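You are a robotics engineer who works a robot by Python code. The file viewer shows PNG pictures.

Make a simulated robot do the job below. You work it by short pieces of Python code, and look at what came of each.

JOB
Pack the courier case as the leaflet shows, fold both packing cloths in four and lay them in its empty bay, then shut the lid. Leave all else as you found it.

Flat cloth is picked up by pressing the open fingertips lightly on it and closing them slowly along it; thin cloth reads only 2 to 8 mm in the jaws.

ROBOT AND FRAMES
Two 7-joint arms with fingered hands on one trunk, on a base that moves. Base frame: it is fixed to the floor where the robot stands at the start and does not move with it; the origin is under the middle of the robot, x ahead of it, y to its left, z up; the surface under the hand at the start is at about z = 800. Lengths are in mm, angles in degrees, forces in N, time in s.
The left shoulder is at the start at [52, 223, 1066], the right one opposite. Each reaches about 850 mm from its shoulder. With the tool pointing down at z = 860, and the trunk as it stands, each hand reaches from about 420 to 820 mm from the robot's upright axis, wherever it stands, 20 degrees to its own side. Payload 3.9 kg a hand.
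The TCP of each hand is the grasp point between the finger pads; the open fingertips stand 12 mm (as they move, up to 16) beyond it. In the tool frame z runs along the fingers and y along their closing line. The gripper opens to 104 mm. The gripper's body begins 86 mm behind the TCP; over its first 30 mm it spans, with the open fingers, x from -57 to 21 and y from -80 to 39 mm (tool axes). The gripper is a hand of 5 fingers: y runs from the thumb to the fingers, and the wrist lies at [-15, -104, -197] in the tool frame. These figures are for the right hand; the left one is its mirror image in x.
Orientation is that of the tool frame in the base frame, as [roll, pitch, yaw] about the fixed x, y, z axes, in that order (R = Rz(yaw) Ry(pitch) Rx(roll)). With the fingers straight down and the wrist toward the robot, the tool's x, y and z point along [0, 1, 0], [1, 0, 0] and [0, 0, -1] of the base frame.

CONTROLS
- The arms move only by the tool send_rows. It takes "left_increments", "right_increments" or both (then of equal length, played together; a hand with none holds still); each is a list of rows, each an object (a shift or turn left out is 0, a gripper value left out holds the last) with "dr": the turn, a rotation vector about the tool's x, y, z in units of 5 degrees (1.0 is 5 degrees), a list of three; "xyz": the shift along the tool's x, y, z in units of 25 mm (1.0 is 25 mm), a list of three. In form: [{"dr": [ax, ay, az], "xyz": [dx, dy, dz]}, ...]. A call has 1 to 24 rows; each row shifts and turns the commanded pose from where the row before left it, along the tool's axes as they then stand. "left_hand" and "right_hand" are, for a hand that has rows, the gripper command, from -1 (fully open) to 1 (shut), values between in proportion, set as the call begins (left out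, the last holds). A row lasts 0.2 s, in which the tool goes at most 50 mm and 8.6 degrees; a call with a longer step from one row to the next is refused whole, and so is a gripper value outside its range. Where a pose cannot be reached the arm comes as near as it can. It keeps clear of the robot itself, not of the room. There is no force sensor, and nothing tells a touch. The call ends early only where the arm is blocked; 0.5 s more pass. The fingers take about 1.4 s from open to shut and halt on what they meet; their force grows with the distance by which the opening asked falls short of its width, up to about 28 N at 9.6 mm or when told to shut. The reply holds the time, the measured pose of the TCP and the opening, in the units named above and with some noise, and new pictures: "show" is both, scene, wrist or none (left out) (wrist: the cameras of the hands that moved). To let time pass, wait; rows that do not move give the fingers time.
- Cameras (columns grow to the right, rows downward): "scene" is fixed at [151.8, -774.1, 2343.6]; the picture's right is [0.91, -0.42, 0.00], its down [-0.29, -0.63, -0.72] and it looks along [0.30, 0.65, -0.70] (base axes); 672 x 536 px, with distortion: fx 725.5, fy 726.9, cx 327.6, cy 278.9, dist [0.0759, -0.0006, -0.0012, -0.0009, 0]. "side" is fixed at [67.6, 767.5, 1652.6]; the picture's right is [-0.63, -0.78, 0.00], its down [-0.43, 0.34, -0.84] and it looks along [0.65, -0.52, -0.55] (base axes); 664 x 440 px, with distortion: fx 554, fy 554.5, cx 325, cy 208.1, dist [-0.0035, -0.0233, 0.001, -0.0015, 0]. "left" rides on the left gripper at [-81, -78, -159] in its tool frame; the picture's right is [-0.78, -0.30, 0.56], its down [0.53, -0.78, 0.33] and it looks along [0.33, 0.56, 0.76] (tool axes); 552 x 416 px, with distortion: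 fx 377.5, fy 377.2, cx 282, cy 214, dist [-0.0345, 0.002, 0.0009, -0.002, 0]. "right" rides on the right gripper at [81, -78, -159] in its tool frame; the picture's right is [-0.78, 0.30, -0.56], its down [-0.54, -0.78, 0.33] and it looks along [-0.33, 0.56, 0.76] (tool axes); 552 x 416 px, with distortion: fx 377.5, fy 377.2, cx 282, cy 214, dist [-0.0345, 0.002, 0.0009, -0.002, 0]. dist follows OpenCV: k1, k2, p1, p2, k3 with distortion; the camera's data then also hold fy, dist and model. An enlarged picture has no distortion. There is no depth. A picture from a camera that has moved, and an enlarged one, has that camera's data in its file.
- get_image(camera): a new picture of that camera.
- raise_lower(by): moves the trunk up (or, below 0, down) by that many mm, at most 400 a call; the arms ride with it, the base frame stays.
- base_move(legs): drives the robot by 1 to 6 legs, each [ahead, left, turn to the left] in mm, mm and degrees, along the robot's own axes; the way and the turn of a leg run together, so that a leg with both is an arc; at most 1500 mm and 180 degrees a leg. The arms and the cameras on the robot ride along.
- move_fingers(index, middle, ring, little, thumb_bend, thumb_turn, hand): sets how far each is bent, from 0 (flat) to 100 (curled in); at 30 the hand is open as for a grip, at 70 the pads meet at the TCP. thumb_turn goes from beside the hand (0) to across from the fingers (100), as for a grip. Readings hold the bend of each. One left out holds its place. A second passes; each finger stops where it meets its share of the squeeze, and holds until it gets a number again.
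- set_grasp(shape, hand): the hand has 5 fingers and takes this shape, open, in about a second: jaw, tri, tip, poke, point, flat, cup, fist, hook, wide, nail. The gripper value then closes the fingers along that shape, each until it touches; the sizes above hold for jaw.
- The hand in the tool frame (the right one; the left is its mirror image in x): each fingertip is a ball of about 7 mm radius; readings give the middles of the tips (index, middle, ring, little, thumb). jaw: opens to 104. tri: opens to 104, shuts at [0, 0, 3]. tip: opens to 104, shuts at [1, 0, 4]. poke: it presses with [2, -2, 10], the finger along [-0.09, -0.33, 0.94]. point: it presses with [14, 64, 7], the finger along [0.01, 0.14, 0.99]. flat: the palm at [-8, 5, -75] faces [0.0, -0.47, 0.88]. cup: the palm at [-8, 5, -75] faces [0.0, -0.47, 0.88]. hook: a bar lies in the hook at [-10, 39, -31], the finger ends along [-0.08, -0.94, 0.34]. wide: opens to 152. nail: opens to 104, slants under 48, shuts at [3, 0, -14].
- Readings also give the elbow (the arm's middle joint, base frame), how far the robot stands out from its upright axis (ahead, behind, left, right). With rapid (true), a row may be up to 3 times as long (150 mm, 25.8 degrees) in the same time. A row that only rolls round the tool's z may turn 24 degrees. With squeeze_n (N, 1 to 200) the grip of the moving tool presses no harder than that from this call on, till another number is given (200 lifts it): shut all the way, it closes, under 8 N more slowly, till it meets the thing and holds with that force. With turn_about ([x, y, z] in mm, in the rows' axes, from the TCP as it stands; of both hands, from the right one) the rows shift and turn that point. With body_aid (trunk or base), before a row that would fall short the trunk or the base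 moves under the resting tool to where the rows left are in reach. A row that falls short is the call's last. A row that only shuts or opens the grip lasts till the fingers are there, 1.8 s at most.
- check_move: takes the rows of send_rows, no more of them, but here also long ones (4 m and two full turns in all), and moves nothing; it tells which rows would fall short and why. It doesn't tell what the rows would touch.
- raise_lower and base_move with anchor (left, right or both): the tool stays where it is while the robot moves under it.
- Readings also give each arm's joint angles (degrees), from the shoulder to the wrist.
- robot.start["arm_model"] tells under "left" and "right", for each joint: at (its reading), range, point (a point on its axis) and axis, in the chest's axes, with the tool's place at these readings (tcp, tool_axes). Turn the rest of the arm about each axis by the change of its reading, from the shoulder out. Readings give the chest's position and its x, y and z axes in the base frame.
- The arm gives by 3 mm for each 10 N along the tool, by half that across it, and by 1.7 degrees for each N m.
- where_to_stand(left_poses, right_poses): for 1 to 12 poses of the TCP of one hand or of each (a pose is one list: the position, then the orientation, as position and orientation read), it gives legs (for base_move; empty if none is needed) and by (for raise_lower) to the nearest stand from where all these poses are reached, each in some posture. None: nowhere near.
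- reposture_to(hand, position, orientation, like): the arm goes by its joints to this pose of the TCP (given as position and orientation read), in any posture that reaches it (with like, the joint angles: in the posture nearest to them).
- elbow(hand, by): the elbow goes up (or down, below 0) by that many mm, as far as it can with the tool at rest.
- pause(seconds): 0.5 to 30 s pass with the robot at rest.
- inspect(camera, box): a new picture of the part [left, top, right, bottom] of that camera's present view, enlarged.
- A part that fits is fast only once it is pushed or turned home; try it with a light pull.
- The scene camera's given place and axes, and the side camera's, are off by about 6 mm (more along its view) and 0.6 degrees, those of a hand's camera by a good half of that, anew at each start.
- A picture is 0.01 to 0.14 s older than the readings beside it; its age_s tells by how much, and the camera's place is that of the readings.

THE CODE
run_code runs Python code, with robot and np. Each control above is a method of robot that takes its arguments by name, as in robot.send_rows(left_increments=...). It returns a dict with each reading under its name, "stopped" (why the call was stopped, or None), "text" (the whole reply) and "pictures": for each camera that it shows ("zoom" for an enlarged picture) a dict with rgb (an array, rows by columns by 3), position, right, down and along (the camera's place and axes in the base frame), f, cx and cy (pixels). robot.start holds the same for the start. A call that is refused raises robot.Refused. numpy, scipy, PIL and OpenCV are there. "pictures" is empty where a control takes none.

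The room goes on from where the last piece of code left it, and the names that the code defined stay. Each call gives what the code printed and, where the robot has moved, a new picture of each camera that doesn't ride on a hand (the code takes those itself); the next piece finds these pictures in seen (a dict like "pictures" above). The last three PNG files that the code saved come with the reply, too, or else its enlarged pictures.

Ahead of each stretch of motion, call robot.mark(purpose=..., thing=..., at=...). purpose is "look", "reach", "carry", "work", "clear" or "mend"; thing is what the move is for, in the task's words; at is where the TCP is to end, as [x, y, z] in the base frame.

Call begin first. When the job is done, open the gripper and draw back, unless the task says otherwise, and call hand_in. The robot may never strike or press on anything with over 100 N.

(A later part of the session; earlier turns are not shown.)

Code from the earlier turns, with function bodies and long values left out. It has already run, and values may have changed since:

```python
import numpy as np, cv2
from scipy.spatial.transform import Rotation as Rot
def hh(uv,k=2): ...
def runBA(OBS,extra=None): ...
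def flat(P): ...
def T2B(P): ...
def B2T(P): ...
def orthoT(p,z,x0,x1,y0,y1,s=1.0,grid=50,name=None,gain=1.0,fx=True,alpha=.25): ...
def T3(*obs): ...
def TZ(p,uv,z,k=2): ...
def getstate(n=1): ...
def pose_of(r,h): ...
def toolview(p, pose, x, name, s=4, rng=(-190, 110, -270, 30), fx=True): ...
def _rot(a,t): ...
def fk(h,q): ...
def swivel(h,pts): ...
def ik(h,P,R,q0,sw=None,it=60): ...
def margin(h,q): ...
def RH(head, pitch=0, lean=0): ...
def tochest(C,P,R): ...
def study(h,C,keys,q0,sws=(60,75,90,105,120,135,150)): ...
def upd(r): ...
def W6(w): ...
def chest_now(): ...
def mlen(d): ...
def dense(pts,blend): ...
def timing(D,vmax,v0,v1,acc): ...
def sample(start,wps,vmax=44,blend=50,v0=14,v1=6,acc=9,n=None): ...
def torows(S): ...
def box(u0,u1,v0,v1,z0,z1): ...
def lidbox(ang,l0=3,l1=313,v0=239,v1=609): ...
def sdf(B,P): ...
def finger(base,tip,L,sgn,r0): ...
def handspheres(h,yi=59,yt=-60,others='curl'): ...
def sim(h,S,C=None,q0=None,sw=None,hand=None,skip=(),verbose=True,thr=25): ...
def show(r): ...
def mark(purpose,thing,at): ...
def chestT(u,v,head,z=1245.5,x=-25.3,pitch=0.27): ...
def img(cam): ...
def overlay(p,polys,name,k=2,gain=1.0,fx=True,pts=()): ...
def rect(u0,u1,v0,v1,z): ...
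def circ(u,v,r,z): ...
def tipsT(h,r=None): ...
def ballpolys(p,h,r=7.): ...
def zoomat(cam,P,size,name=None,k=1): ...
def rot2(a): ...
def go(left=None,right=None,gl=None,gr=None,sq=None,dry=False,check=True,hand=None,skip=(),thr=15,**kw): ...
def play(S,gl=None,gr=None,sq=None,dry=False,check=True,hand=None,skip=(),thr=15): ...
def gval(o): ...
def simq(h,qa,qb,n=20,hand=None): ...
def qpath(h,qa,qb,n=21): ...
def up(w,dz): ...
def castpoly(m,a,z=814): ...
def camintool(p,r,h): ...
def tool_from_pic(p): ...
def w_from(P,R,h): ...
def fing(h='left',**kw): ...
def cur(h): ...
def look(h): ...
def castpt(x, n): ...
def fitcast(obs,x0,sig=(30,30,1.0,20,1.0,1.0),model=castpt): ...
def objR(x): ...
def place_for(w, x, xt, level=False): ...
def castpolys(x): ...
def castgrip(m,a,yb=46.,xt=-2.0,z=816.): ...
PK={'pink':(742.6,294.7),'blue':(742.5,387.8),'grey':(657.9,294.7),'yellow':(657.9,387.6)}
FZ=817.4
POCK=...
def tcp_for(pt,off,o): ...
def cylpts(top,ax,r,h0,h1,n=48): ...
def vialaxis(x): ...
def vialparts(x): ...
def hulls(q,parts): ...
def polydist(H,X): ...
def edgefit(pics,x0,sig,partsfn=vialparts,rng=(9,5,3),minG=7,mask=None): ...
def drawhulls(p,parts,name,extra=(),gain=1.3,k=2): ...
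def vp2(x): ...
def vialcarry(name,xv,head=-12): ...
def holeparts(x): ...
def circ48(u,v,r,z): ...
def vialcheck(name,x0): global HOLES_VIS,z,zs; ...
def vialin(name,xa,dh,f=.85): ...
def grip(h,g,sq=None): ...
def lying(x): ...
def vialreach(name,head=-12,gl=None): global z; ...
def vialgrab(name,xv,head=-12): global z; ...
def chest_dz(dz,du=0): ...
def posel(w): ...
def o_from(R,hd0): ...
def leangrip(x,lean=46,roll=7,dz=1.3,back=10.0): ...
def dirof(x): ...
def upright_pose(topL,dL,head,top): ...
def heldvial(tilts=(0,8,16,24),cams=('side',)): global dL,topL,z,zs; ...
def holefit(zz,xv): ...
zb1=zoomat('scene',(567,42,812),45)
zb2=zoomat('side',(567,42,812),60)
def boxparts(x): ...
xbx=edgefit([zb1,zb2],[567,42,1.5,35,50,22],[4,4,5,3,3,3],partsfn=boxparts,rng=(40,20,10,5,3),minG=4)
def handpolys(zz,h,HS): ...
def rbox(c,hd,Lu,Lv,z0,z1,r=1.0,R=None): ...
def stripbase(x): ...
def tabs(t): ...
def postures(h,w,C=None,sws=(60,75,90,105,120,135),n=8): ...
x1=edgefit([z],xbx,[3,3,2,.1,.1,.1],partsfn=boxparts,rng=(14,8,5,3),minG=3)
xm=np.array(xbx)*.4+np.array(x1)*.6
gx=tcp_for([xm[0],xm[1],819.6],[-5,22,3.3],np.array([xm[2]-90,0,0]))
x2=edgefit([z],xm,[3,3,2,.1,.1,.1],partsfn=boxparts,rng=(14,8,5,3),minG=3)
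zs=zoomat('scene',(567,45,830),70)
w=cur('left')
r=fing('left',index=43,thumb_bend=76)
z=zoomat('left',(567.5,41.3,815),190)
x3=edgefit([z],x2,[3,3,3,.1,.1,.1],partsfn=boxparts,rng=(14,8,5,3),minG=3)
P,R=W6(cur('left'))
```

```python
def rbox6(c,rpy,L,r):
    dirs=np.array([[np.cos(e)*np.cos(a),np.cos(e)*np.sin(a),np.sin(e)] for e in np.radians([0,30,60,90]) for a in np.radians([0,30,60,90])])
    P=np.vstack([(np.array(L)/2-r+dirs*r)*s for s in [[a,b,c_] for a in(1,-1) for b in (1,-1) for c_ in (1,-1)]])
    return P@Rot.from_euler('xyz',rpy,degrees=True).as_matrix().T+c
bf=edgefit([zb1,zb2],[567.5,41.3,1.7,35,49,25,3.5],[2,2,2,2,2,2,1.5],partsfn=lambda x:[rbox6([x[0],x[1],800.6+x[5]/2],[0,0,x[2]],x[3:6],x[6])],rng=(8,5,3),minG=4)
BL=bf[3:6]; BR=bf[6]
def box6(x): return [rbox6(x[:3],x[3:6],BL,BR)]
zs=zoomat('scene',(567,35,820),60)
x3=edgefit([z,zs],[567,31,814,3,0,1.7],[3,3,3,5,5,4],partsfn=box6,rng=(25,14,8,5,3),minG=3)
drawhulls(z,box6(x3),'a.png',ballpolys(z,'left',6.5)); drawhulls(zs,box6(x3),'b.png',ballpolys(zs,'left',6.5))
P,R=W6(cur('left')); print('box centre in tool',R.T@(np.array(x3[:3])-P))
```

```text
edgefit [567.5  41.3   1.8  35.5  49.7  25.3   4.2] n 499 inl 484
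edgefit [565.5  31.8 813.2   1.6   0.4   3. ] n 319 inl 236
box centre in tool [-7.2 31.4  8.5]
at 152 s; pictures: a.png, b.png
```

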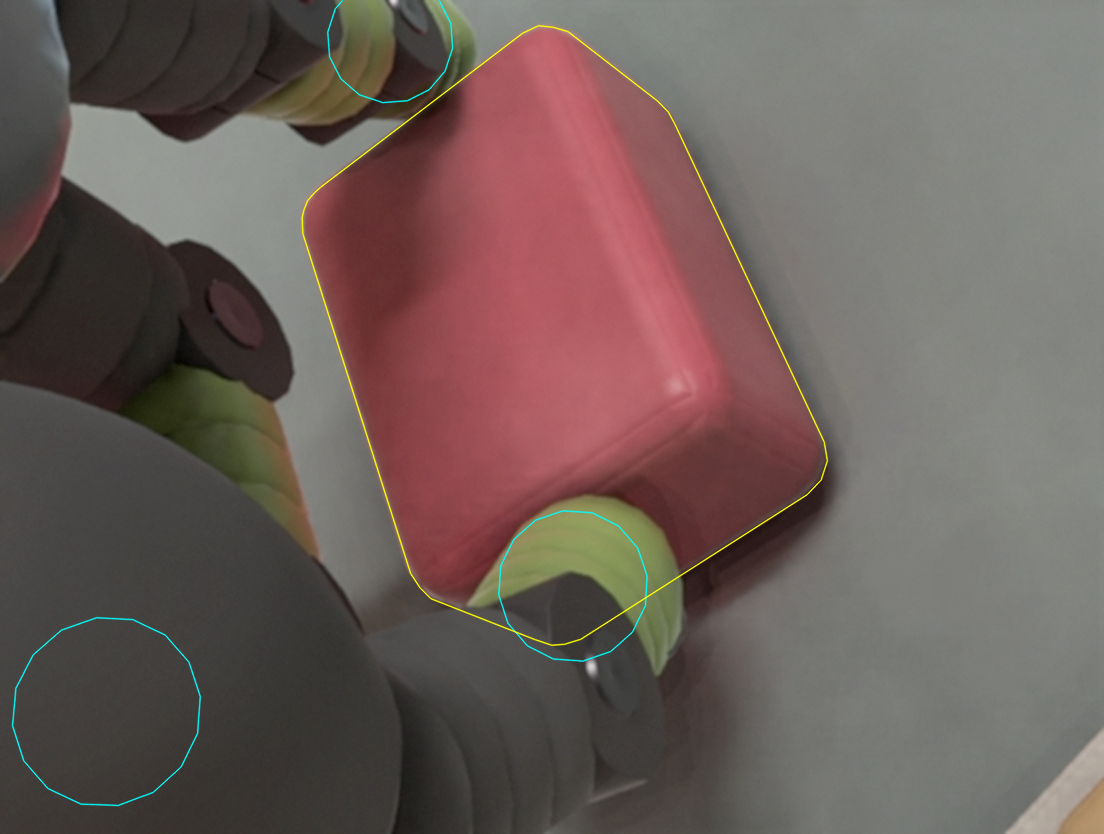

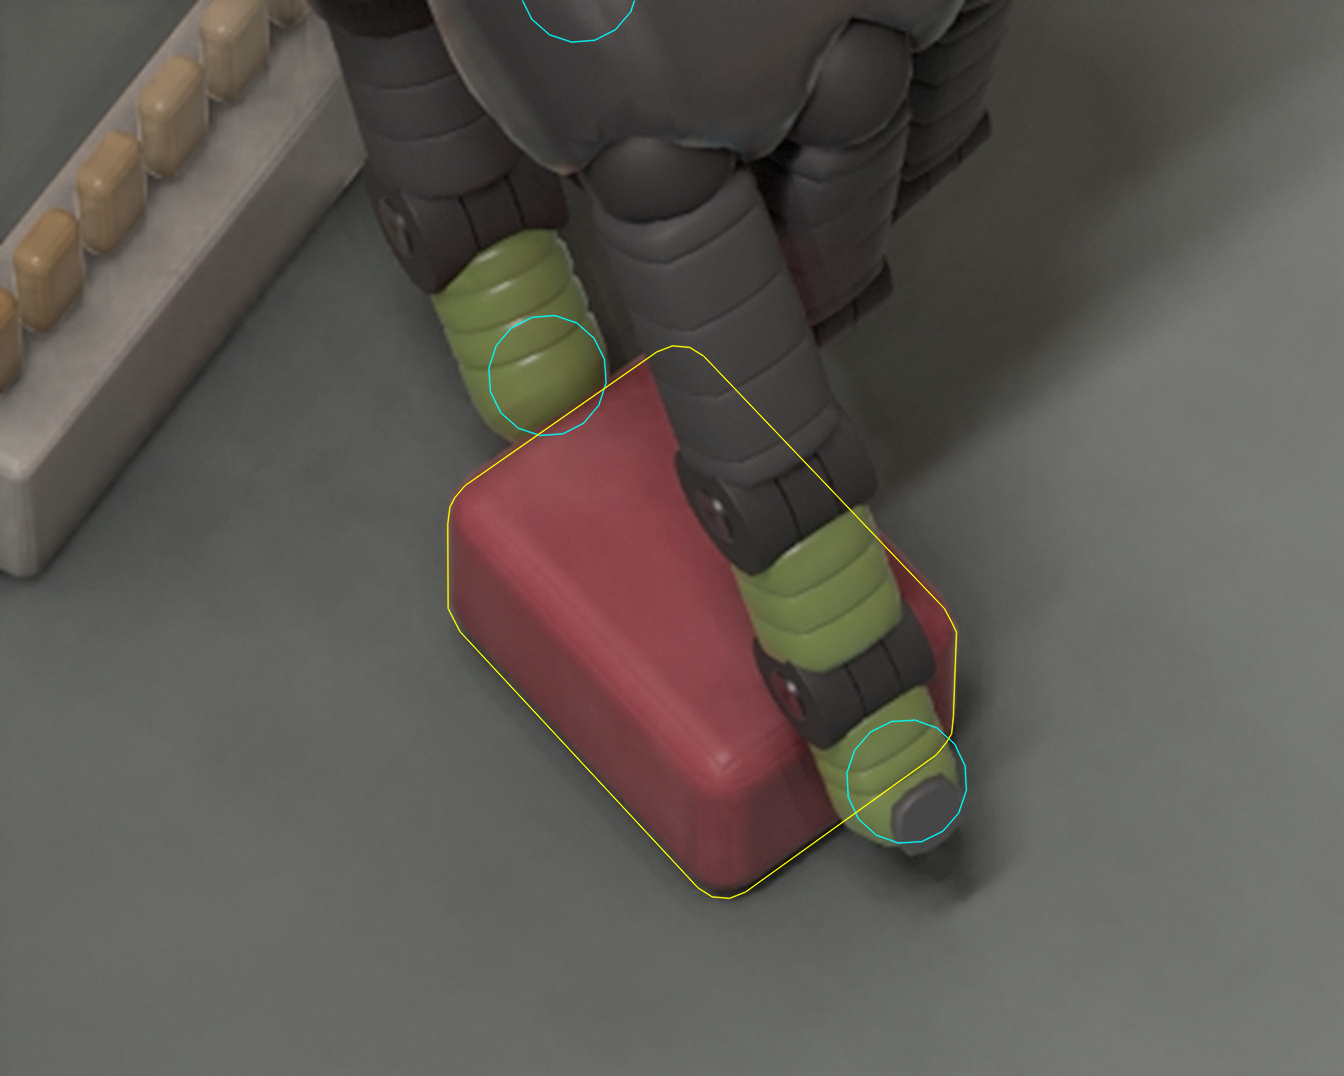

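```python
r=fing('left',thumb_bend=68)
r=fing('left',index=45)
p=look('left'); print(cur('left'))
z=zoomat('left',(567.5,41.3,815),190); zs=zoomat('scene',(567,35,820),60)
x3=edgefit([z],[567,38,813.3,0,0,2],[3,3,1,3,3,4],partsfn=box6,rng=(30,20,14,8,5,3),minG=3)
drawhulls(z,box6(x3),'a.png',ballpolys(z,'left',6.5)); drawhulls(zs,box6(x3),'b.png',ballpolys(zs,'left',6.5))
P,R=W6(cur('left')); print('box centre in tool',R.T@(np.array(x3[:3])-P))
```

```text
t 153.3 stopped None index [-7.3 65.2 -0.6] middle [  8.7 -12.2 -48.6] thumb [-4.9 -9.   2.4] bend [26.0, 95.0, 96.0, 97.0, 45.0, 100.0] open 58.8 pose [571.8  63.5 821.6 -88.3   0.2  -0.4]
t 154.6 stopped None index [-6.9 61.4  1.7] middle [  8.7 -12.2 -48.6] thumb [ -3.7 -10.3   1.8] bend [28.0, 95.0, 96.0, 97.0, 68.0, 100.0] open 55.6 pose [571.8  63.5 821.6 -88.3   0.2  -0.4]
[571.7  63.5 821.5 -88.3   0.2  -0.4]
edgefit [565.1  38.4 811.9  -0.1   0.4   2.7] n 198 inl 181
box centre in tool [-7.3 24.8  9.8]
at 155 s; pictures: scene, side, a.png, b.png
```

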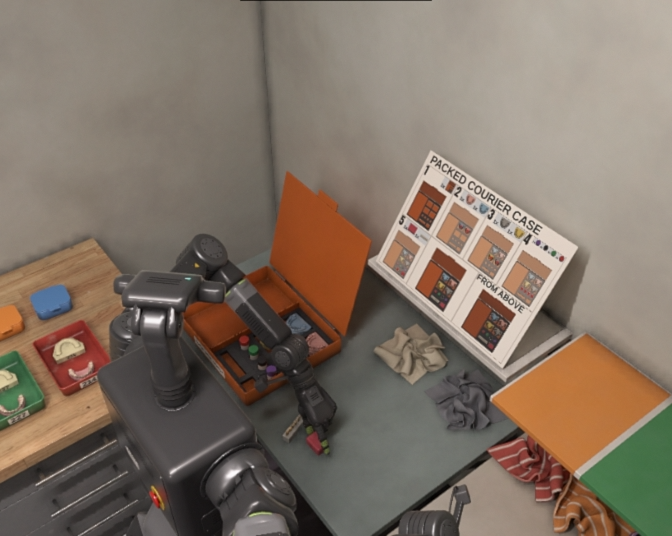

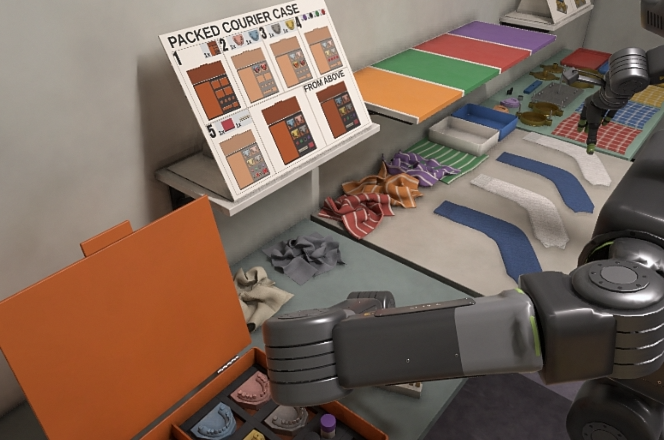

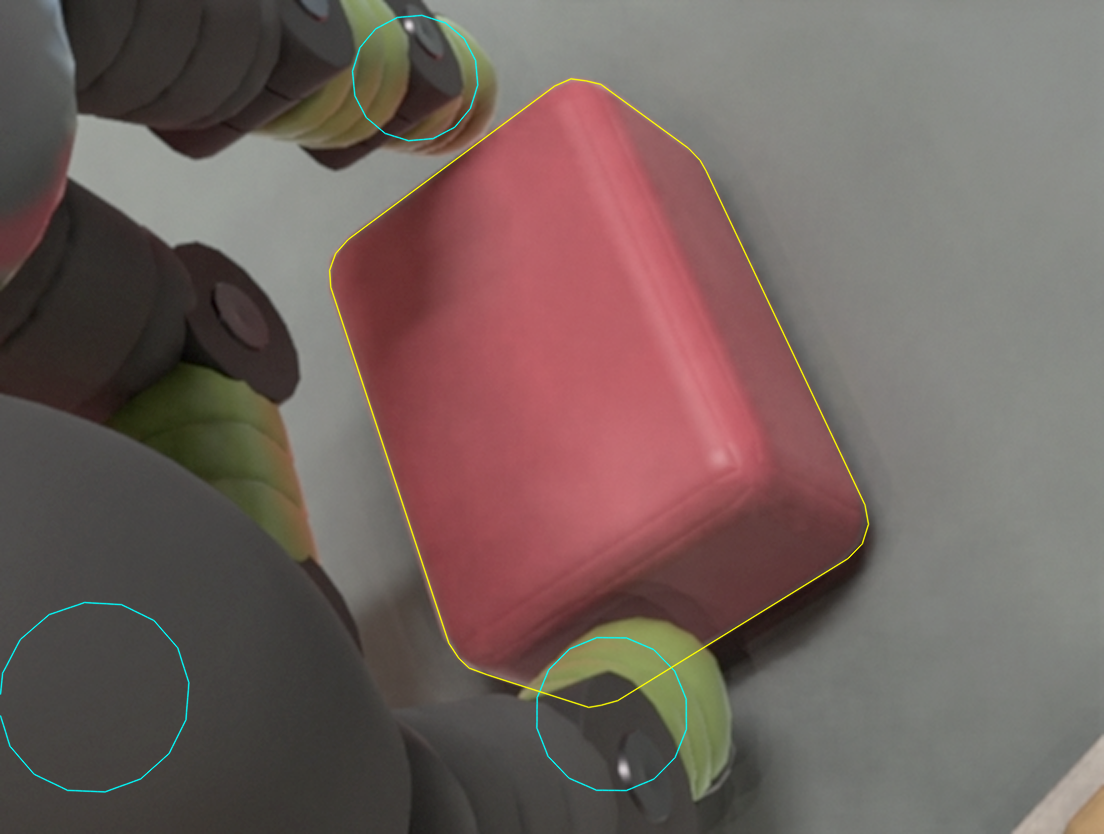

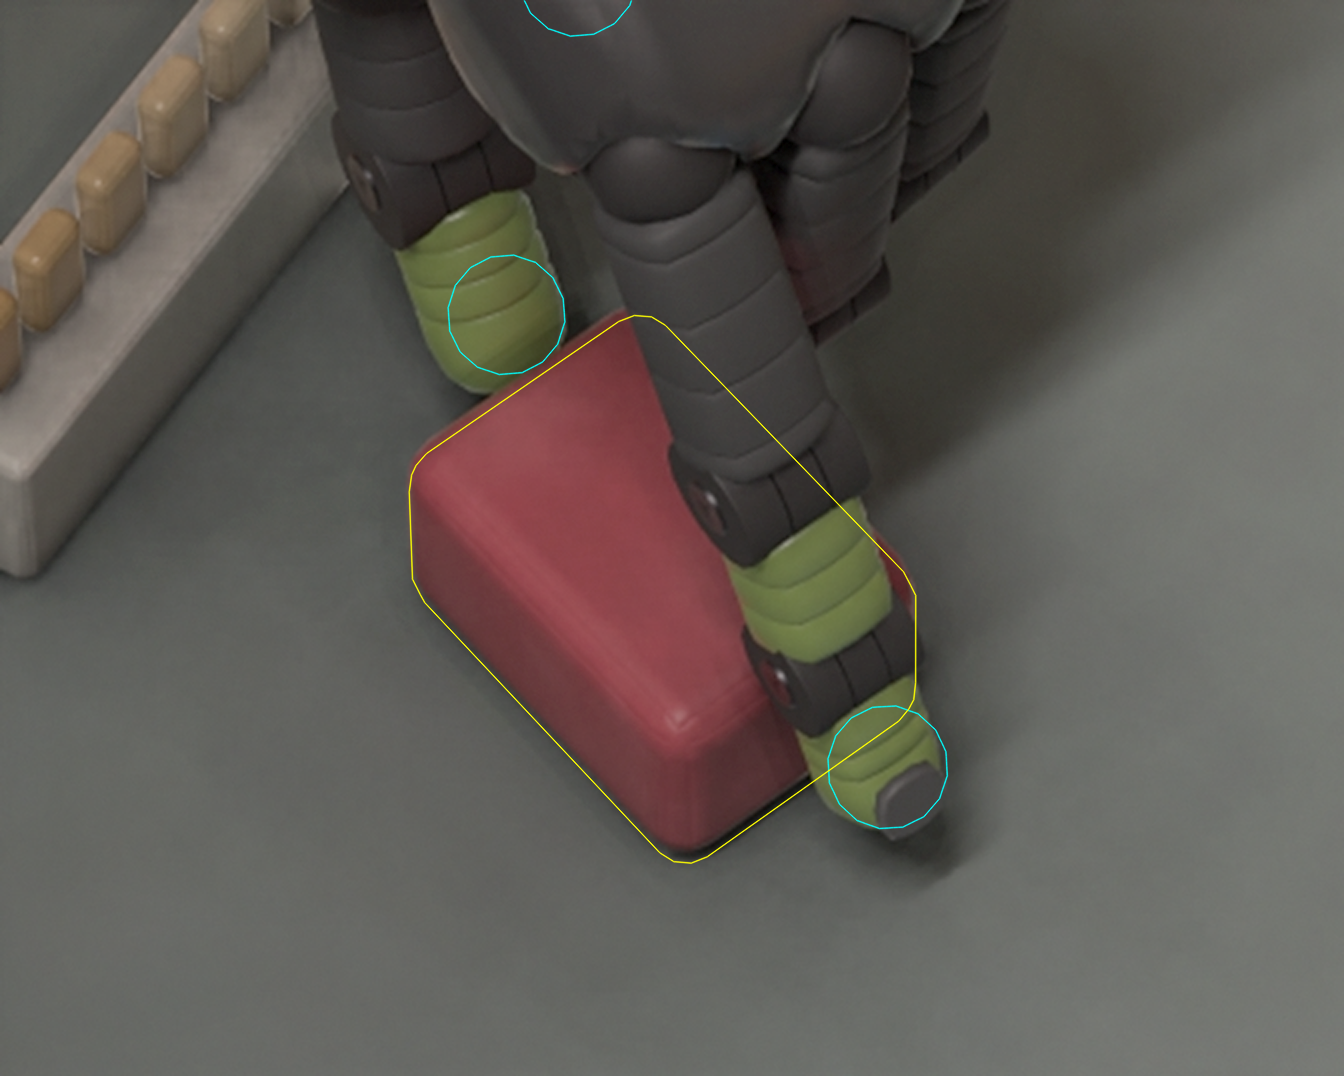

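```python
w=cur('left'); S=np.array([w,w+[-1.5,0,-1.2,0,0,0]])
r=robot.send_rows(left_increments=torows(S)+[{},{},{}],squeeze_n=16); upd(r); print(r['time_s'],r['left_bend'],r['left_fingertips'],r['left_opening'])
```

```text
155.5 [28.0, 95.0, 96.0, 97.0, 69.0, 100.0] [[-6.9, 61.4, 1.7], [8.7, -12.2, -48.6], [24.1, -13.8, -56.3], [35.1, -11.7, -63.4], [-3.4, -9.9, 2.4]] 56.4
at 156 s; pictures: scene, side
```

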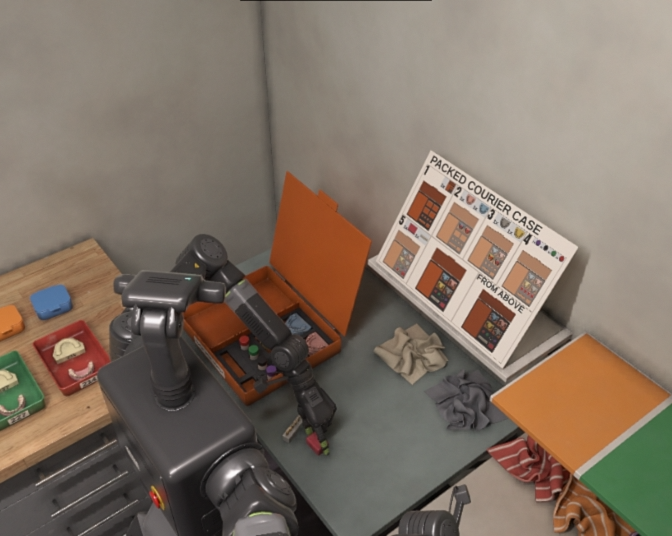

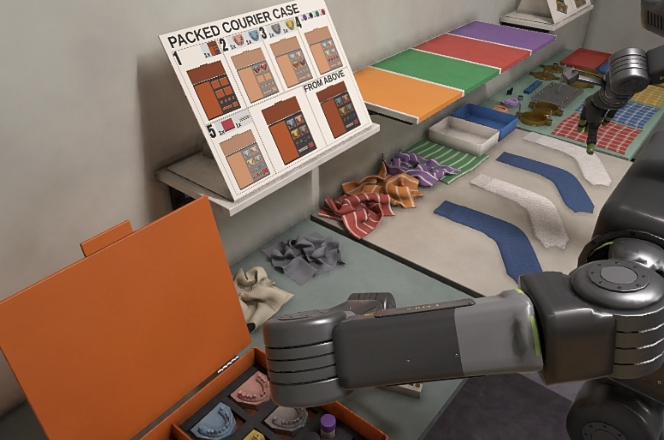

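```python
r=fing('left',index=45)
p=look('left'); print(cur('left'))
z=zoomat('left',(567.5,41.3,815),190); zs=zoomat('scene',(567,35,820),60)
x3=edgefit([z],[565,40,813.3,0,0,2],[3,3,1,3,3,4],partsfn=box6,rng=(30,20,14,8,5,3),minG=3)
drawhulls(z,box6(x3),'a.png',ballpolys(z,'left',6.5)); drawhulls(zs,box6(x3),'b.png',ballpolys(zs,'left',6.5))
P,R=W6(cur('left')); print('box centre in tool',R.T@(np.array(x3[:3])-P))
```

```text
t 156.4 stopped None index [-7.2 58.   2.7] middle [  8.7 -12.2 -48.6] thumb [ -3.9 -12.1   3.5] bend [30.0, 95.0, 96.0, 97.0, 69.0, 100.0] open 54.3 pose [569.7  63.4 820.1 -88.3   0.2  -0.3]
[570.   63.9 820.5 -88.3   0.2  -0.4]
edgefit [565.2  41.2 813.3   0.4   0.6   2.6] n 188 inl 185
box centre in tool [-5.4 22.6  7.3]
at 157 s; pictures: scene, side, a.png, b.png
```

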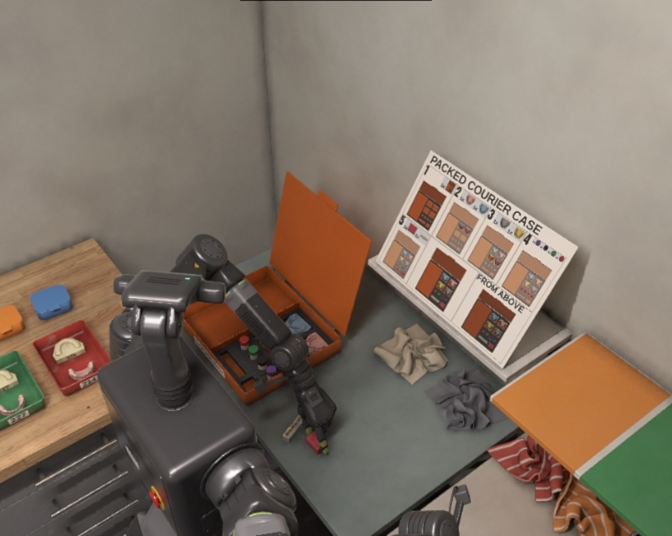

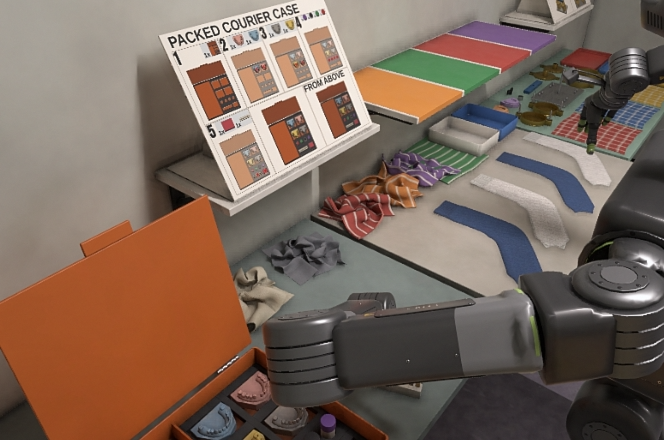

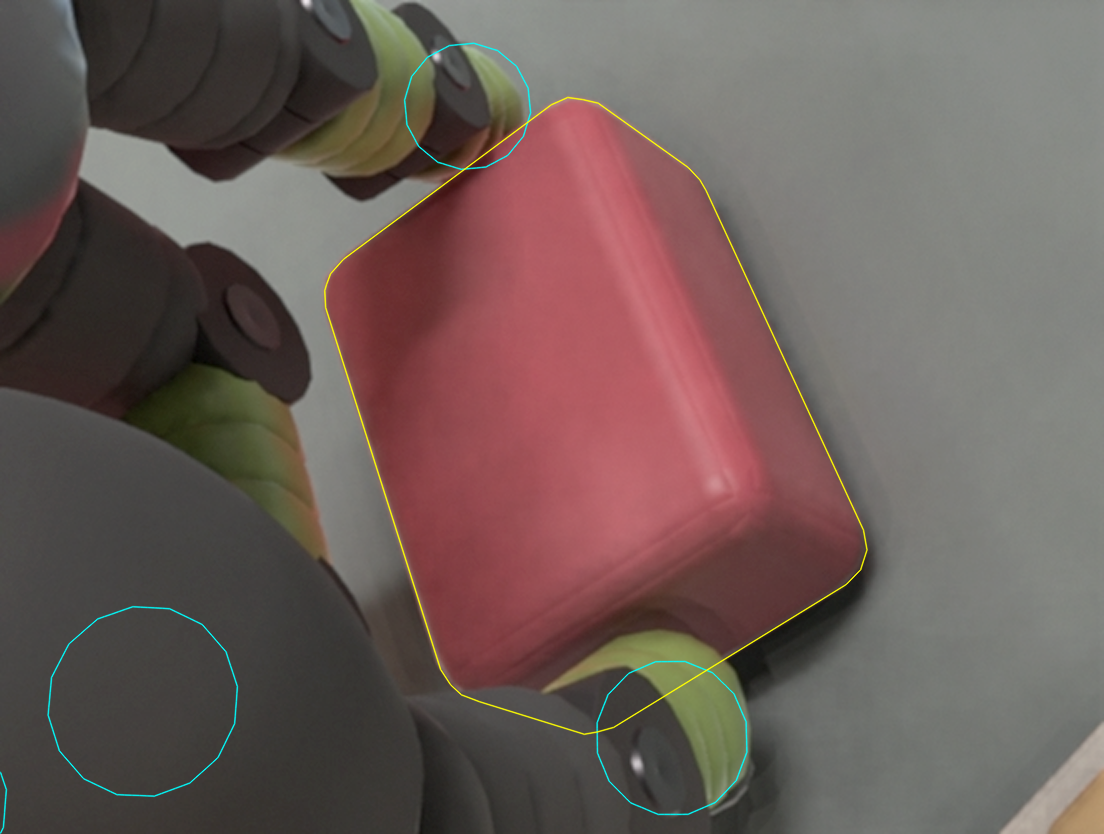

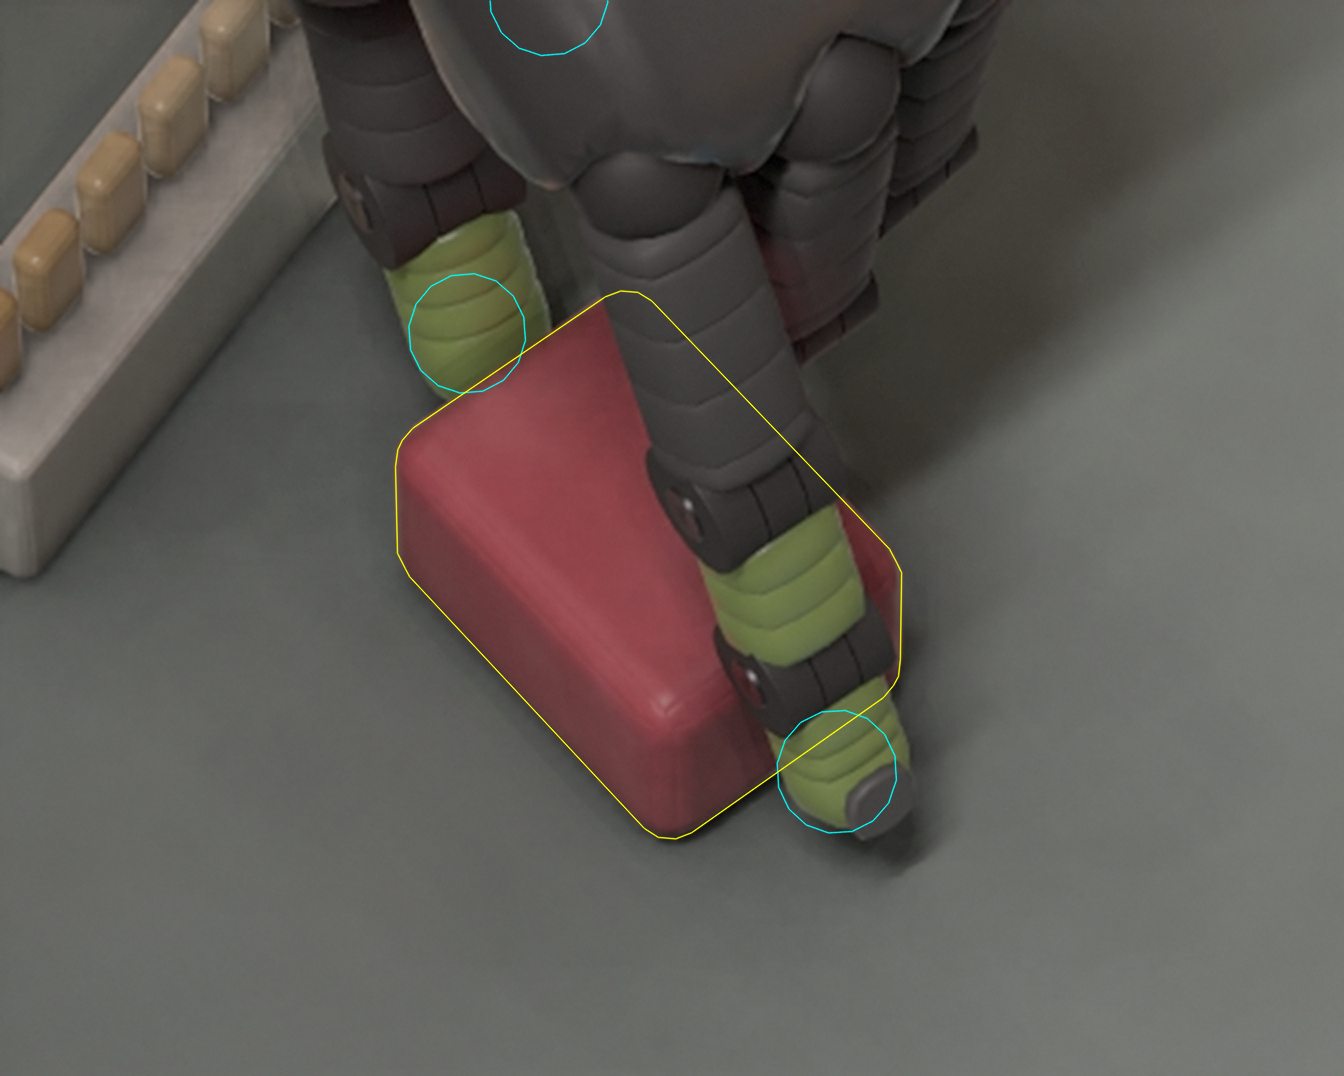

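```python
r=fing('left',index=48,thumb_bend=73)
print(r['text'][:300])
p=look('left'); print(cur('left'))
z=zoomat('left',(567.5,41.3,815),190)
x3=edgefit([z],x3,[3,3,1,3,3,4],partsfn=box6,rng=(20,14,8,5,3),minG=3)
drawhulls(z,box6(x3),'a.png',ballpolys(z,'left',6.5))
P,R=W6(cur('left')); print('box centre in tool',R.T@(np.array(x3[:3])-P))
```

```text
t 157.7 stopped None index [-8.4 58.7  2.6] middle [  8.7 -12.2 -48.6] thumb [-4.2 -5.4  1.2] bend [32.0, 95.0, 96.0, 97.0, 71.0, 100.0] open 47.6 pose [570.   64.  820.3 -88.3   0.1  -0.4]
time_s: 157.7
left_position: [544.1, 180.6, 819.9]
left_orientation: [179.9, 0.3, 13.7]
left_opening: 47.6
left_shape: fingers
left_bend: [32.0, 95.0, 96.0, 97.0, 71.0, 100.0]
left_fingertips: [[-8.4, 58.7, 2.6], [8.7, -12.2, -48.6], [24.1, -13.8, -56.3], [35.1, -11.7, -63.4], [-4.2, -5.4, 1.2]]
lef
[570.   64.1 820.2 -88.3   0.2  -0.4]
edgefit [565.3  37.  814.1  -0.7  -0.1   0.4] n 192 inl 182
box centre in tool [-5.5 27.   6.2]
at 158 s; pictures: scene, side, a.png
```

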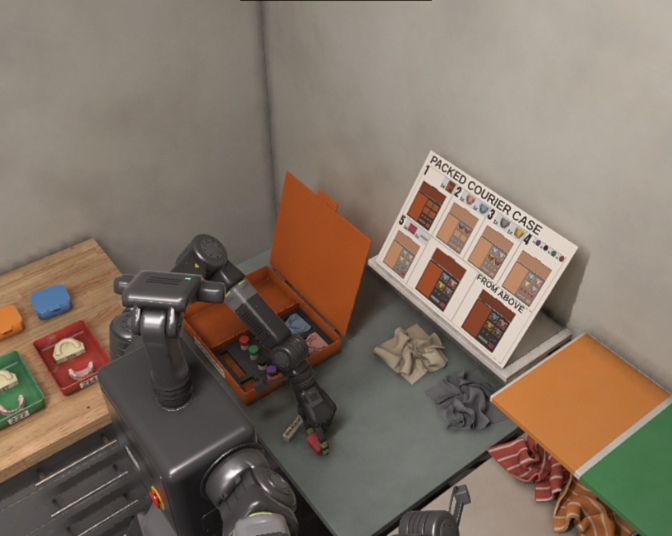

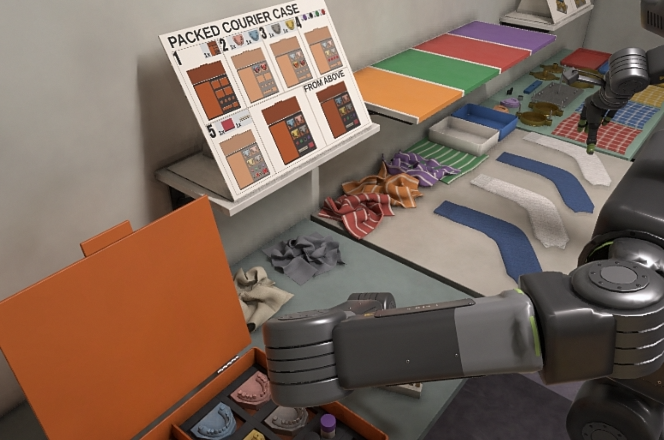

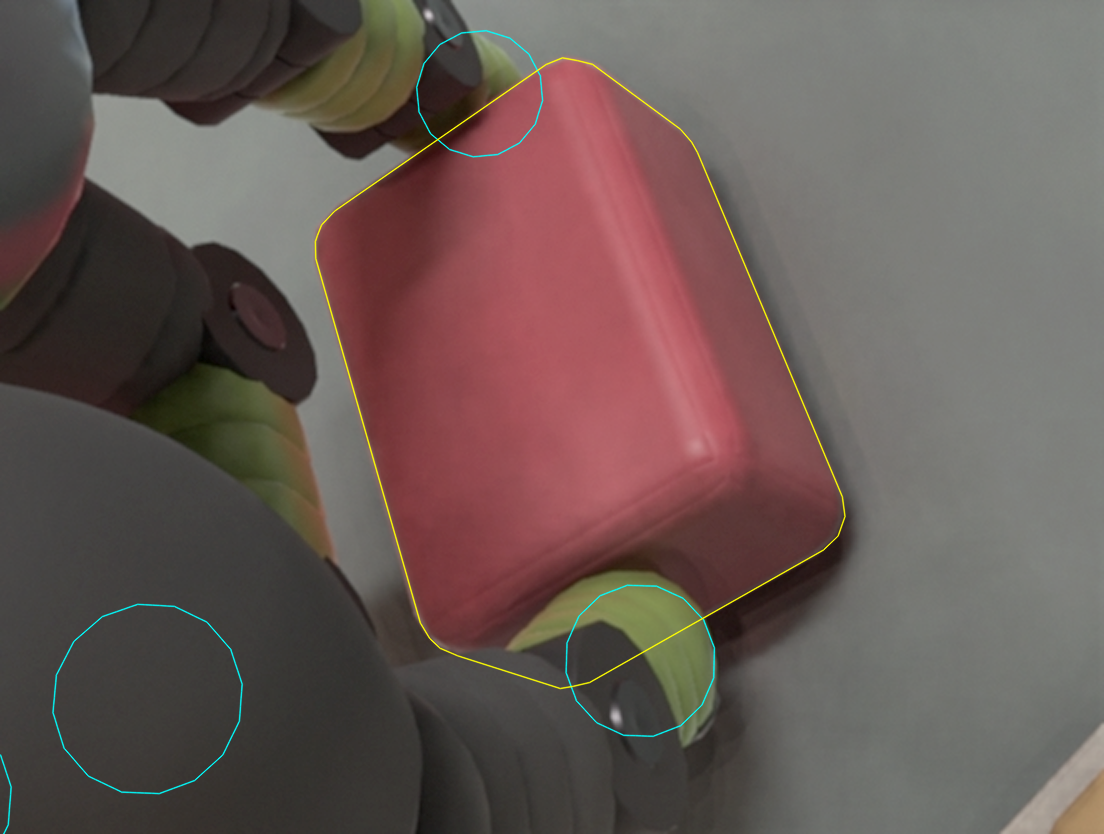

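```python
w=cur('left'); P,R=W6(w); cL=R.T@(np.array(x3[:3])-P); RL=R.T@Rot.from_euler('xyz',x3[3:6],degrees=True).as_matrix()
def pose_for(c,Rw,hd):
    Rt=Rw@RL.T; return np.r_[np.array(c)-Rt@cL,o_from(Rt,hd)]
pb=pose_for([528.3,282.15,804.5+12.65],np.eye(3),-90); print(pb)
wp=up(pb,13+9)+[0,4,0,0,0,0]; a=w.copy(); a[2]=895; b=wp+[2,4,0,0,0,0]; b[2]=900
wps=[a,b,wp]; kw=dict(vmax=40,v0=10,v1=6,acc=10,blend=30)
sim('left',sample(w,wps,**kw),hand=handspheres('left',58,-5),thr=15,skip=('table','foam'))
mark('carry','red box',pb)
r=go(left=wps,**kw); print(r['left_fingertips'],r['left_bend'])
p=look('left'); w=cur('left'); print(w); P,R=W6(w)
z=zoomat('left',(528,284,825),210)
x0=np.r_[P+R@cL,Rot.from_matrix(R@RL).as_euler('xyz',degrees=True)]
xa=edgefit([z],x0,[3,3,1.5,3,3,3],partsfn=box6,rng=(14,8,5,3),minG=3)
pk=[np.array([[508.8,255,FZ],[547.8,255,FZ],[547.8,309.3,FZ],[508.8,309.3,FZ]])]
drawhulls(z,box6(xa)+pk,'a.png',ballpolys(z,'left',6.5),gain=1.5)
zs=zoomat('scene',(528,282,835),60); drawhulls(zs,box6(xa)+pk,'b.png',ballpolys(zs,'left',6.5))
```

```text
[533.2 309.2 823.6 -88.7  -0.5  -0.5]
left n=12 margin(25, 'j4', 5) fails[] q_end [ 52  80 -86 106 116 -48 -84] {'strip/thumb': (-2.2, 0), 'cright/index': (6.4, 12)}
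t=160.5 rows=12 stopped=None
 left: [533.  314.3 844.4 -88.6  -0.6  -0.2] err [-0.2  1.1 -1.2  0.1 -0.1  0.3] open 47.6 q [  81   79 -118  107  122  -43  -88] sw 115 elbow [ 333.8  532.5 1225. ]
[[-8.4, 58.7, 2.6], [8.7, -12.2, -48.6], [24.1, -13.8, -56.3], [35.1, -11.7, -63.4], [-4.2, -5.4, 1.2]] [32.0, 95.0, 96.0, 97.0, 70.0, 100.0]
[533.1 313.5 845.3 -88.5  -0.4  -0.2]
edgefit [527.5 287.1 840.9   1.4  -1.1   0.8] n 181 inl 165
at 161 s; pictures: scene, side, a.png, b.png
```

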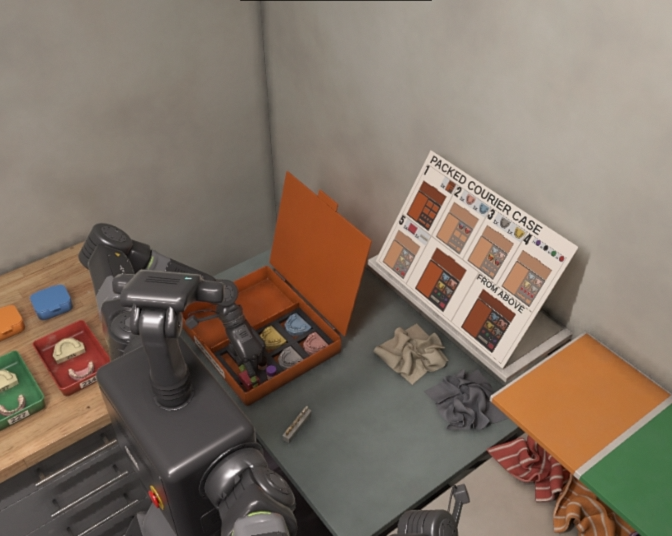

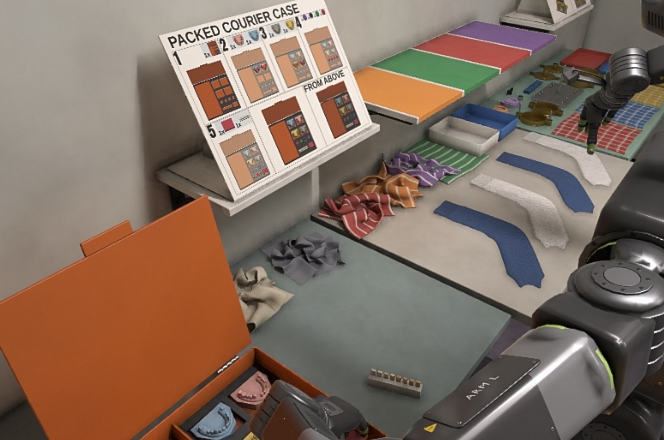

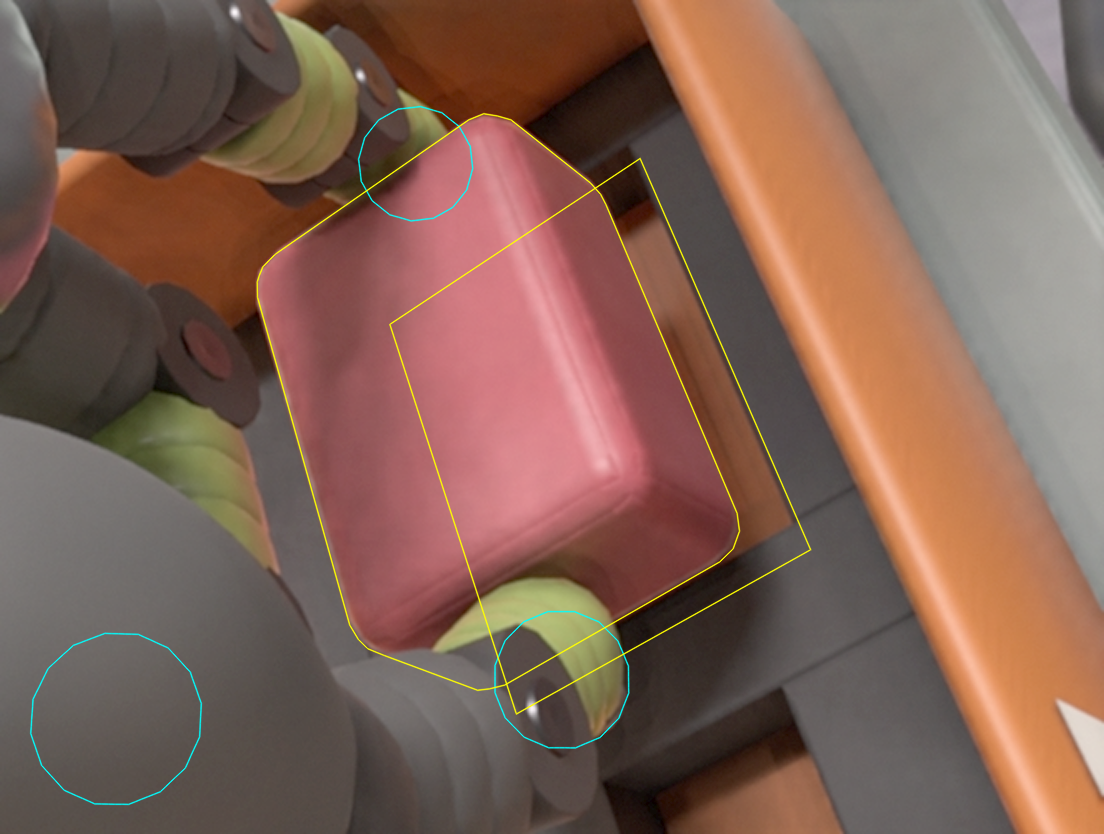

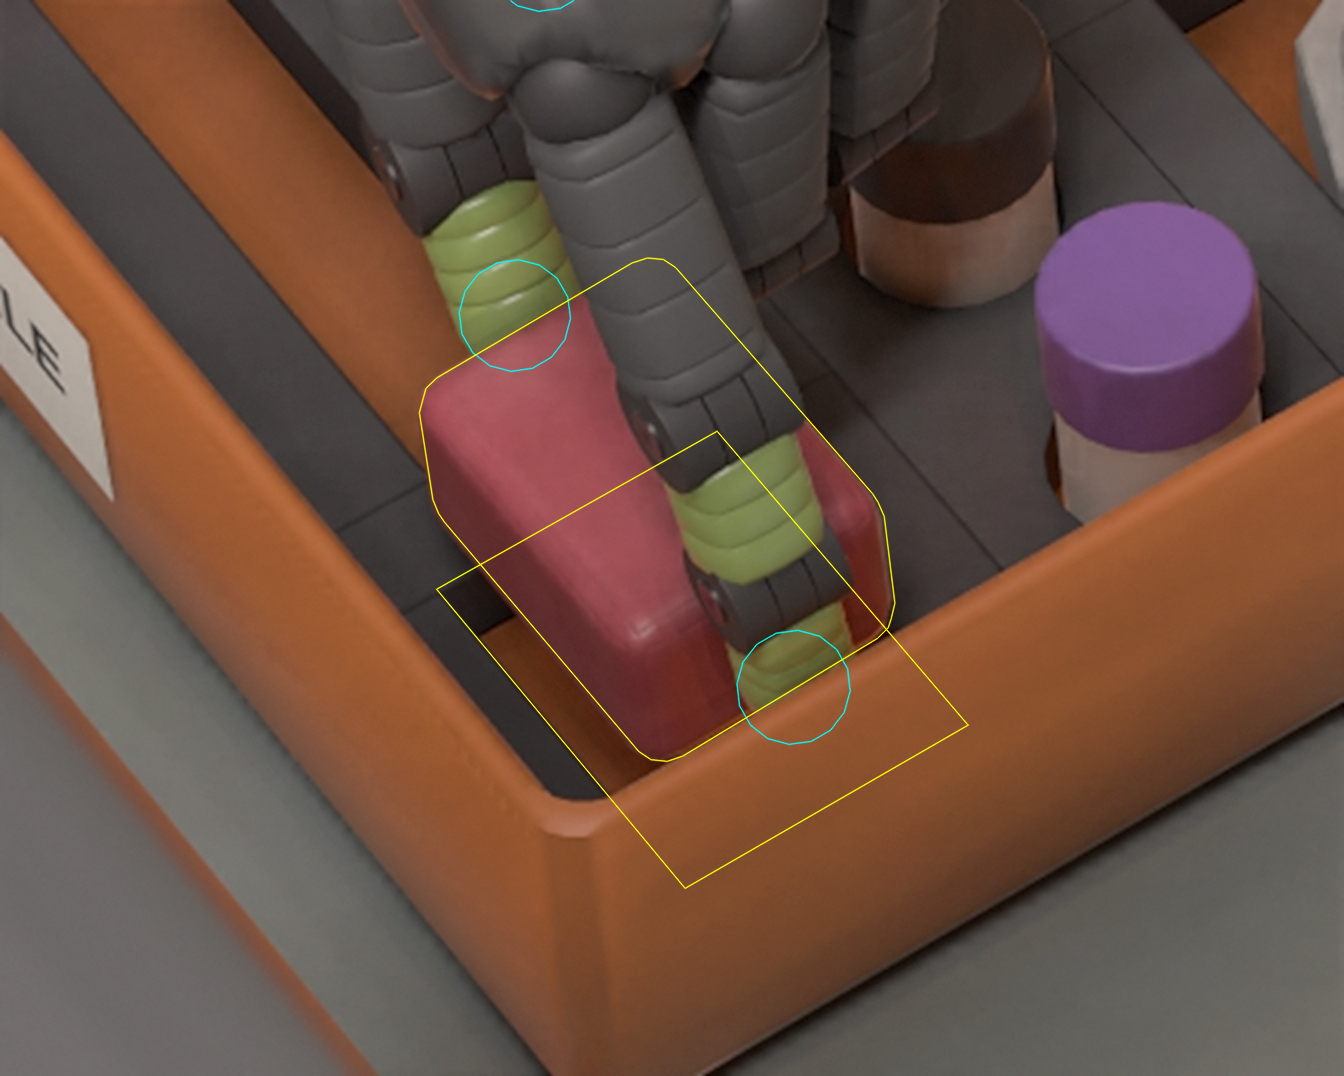

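```python
for uv in [(791,524),(631,149),(784,685),(858,487),(912,620),(606,781)]: print('hand',uv,TZ(z,uv,FZ))
for uv in [(444,594),(401,611),(339,531),(426,486)]: print('scene',uv,TZ(zs,uv,FZ))
xs=edgefit([zs],xa,[2,2,.3,1,1,1],partsfn=box6,rng=(8,5,3),minG=3)
print(POCK if 'POCK' in globals() else '',PK)
orthoT(z,FZ,485,565,235,340,s=9,grid=5,name='a.png',gain=1.6)
```

```text
hand (791, 524) [509.6 305.8 817.4]
hand (631, 149) [509.3 253.2 817.4]
hand (784, 685) [517.2 320.9 817.4]
hand (858, 487) [501.3 305.8 817.4]
hand (912, 620) [502.  321.2 817.4]
hand (606, 781) [540.  321.1 817.4]
scene (444, 594) [509.1 308.1 817.4]
scene (401, 611) [503.8 309.  817.4]
scene (339, 531) [504.2 323.5 817.4]
scene (426, 486) [515.9 323.  817.4]
edgefit [527.2 286.8 841.    2.5   0.8   1. ] n 149 inl 143
[[(710.4, 255.0, 817.4), (774.8000000000001, 255.0, 817.4), (774.8000000000001, 334.4, 817.4), (710.4, 334.4, 817.4)], [(710.3, 348.1, 817.4), (774.7, 348.1, 817.4), (774.7, 427.5, 817.4), (710.3, 427.5, 817.4)], [(625.6999999999999, 255.0, 817.4), (690.1, 255.0, 817.4), (690.1, 334.4, 817.4), (625.6999999999999, 334.4, 817.4)], [(625.6999999999999, 347.90000000000003, 817.4), (690.1, 347.90000000000003, 817.4), (690.1, 427.3, 817.4), (625.6999999999999, 427.3, 817.4)], [(516.8, 324.8, 817.4), (540.3, 324.8, 817.4), (540.3, 427.5, 817.4), (516.8, 427.5, 817.4)], [(508.8, 255, 817.4), (547.8, 255, 817.4), (547.8, 309.3, 817.4), (508.8, 309.3, 817.4)], [(np.float64(600.7), np.float64(275.1), 817.4), (np.float64(599.7104339226468), np.float64(280.07488462074616), 817.4), (np.float64(596.8923881554251), np.float64(284.29238815542516), 817.4), (np.float64(592.6748846207462), np.float64(287.11043392264673), 817.4), (np.float64(587.7), np.float64(288.1), 817.4), (np.float64(582.7251153792539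), np.float64(287.11043392264673), 817.4), (np.float64(578.507611844575), np.float64(284.29238815542516), 817.4), (np.float64(575.6895660773533), np.float64(280.0748846207462), 817.4), (np.float64(574.7), np.float64(275.1), 817.4), (np.float64(575.6895660773533), np.float64(270.1251153792539), 817.4), (np.float64(578.507611844575), np.float64(265.9076118445749), 817.4), (np.float64(582.7251153792539), np.float64(263.0895660773533), 817.4), (np.float64(587.7), np.float64(262.1), 817.4), (np.float64(592.6748846207462), np.float64(263.0895660773533), 817.4), (np.float64(596.8923881554251), np.float64(265.9076118445749), 817.4), (np.float64(599.7104339226468), np.float64(270.1251153792538), 817.4)], [(np.float64(600.7), np.float64(319.3), 817.4), (np.float64(599.7104339226468), np.float64(324.2748846207462), 817.4), (np.float64(596.8923881554251), np.float64(328.49238815542515), 817.4), (np.float64(592.6748846207462), np.float64(331.3104339226467), 817.4), (np.float64(587.7), np.float64(332.3), 817.4), (np.float64(582.7251153792539), np.float64(331.3104339226467), 817.4), (np.float64(578.507611844575), np.float64(328.49238815542515), 817.4), (np.float64(575.6895660773533), np.float64(324.2748846207462), 817.4), (np.float64(574.7), np.float64(319.3), 817.4), (np.float64(575.6895660773533), np.float64(314.3251153792539), 817.4), (np.float64(578.507611844575), np.float64(310.1076118445749), 817.4), (np.float64(582.7251153792539), np.float64(307.2895660773533), 817.4), (np.float64(587.7), np.float64(306.3), 817.4), (np.float64(592.6748846207462), np.float64(307.2895660773533), 817.4), (np.float64(596.8923881554251), np.float64(310.1076118445749), 817.4), (np.float64(599.7104339226468), np.float64(314.3251153792538), 817.4)], [(np.float64(600.7), np.float64(363.6), 817.4), (np.float64(599.7104339226468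), np.float64(368.57488462074616), 817.4), (np.float64(596.8923881554251), np.float64(372.79238815542516), 817.4), (np.float64(592.6748846207462), np.float64(375.61043392264673), 817.4), (np.float64(587.7), np.float64(376.6), 817.4), (np.float64(582.7251153792539), np.float64(375.61043392264673), 817.4), (np.float64(578.507611844575), np.float64(372.79238815542516), 817.4), (np.float64(575.6895660773533), np.float64(368.5748846207462), 817.4), (np.float64(574.7), np.float64(363.6), 817.4), (np.float64(575.6895660773533), np.float64(358.6251153792539), 817.4), (np.float64(578.507611844575), np.float64(354.4076118445749), 817.4), (np.float64(582.7251153792539), np.float64(351.5895660773533), 817.4), (np.float64(587.7), np.float64(350.6), 817.4), (np.float64(592.6748846207462), np.float64(351.5895660773533), 817.4), (np.float64(596.8923881554251), np.float64(354.4076118445749), 817.4), (np.float64(599.7104339226468), np.float64(358.6251153792538), 817.4)], [(np.float64(600.7), np.float64(407.8), 817.4), (np.float64(599.7104339226468), np.float64(412.7748846207462), 817.4), (np.float64(596.8923881554251), np.float64(416.99238815542515), 817.4), (np.float64(592.6748846207462), np.float64(419.8104339226467), 817.4), (np.float64(587.7), np.float64(420.8), 817.4), (np.float64(582.7251153792539), np.float64(419.8104339226467), 817.4), (np.float64(578.507611844575), np.float64(416.99238815542515), 817.4), (np.float64(575.6895660773533), np.float64(412.7748846207462), 817.4), (np.float64(574.7), np.float64(407.8), 817.4), (np.float64(575.6895660773533), np.float64(402.8251153792539), 817.4), (np.float64(578.507611844575), np.float64(398.6076118445749), 817.4), (np.float64(582.7251153792539), np.float64(395.7895660773533), 817.4), (np.float64(587.7), np.float64(394.8), 817.4), (np.float64(592.6748846207462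), np.float64(395.7895660773533), 817.4), (np.float64(596.8923881554251), np.float64(398.6076118445749), 817.4), (np.float64(599.7104339226468), np.float64(402.8251153792538), 817.4)]] {'pink': (742.6, 294.7), 'blue': (742.5, 387.8), 'grey': (657.9, 294.7), 'yellow': (657.9, 387.6)}
at 161 s; pictures: a.png
```

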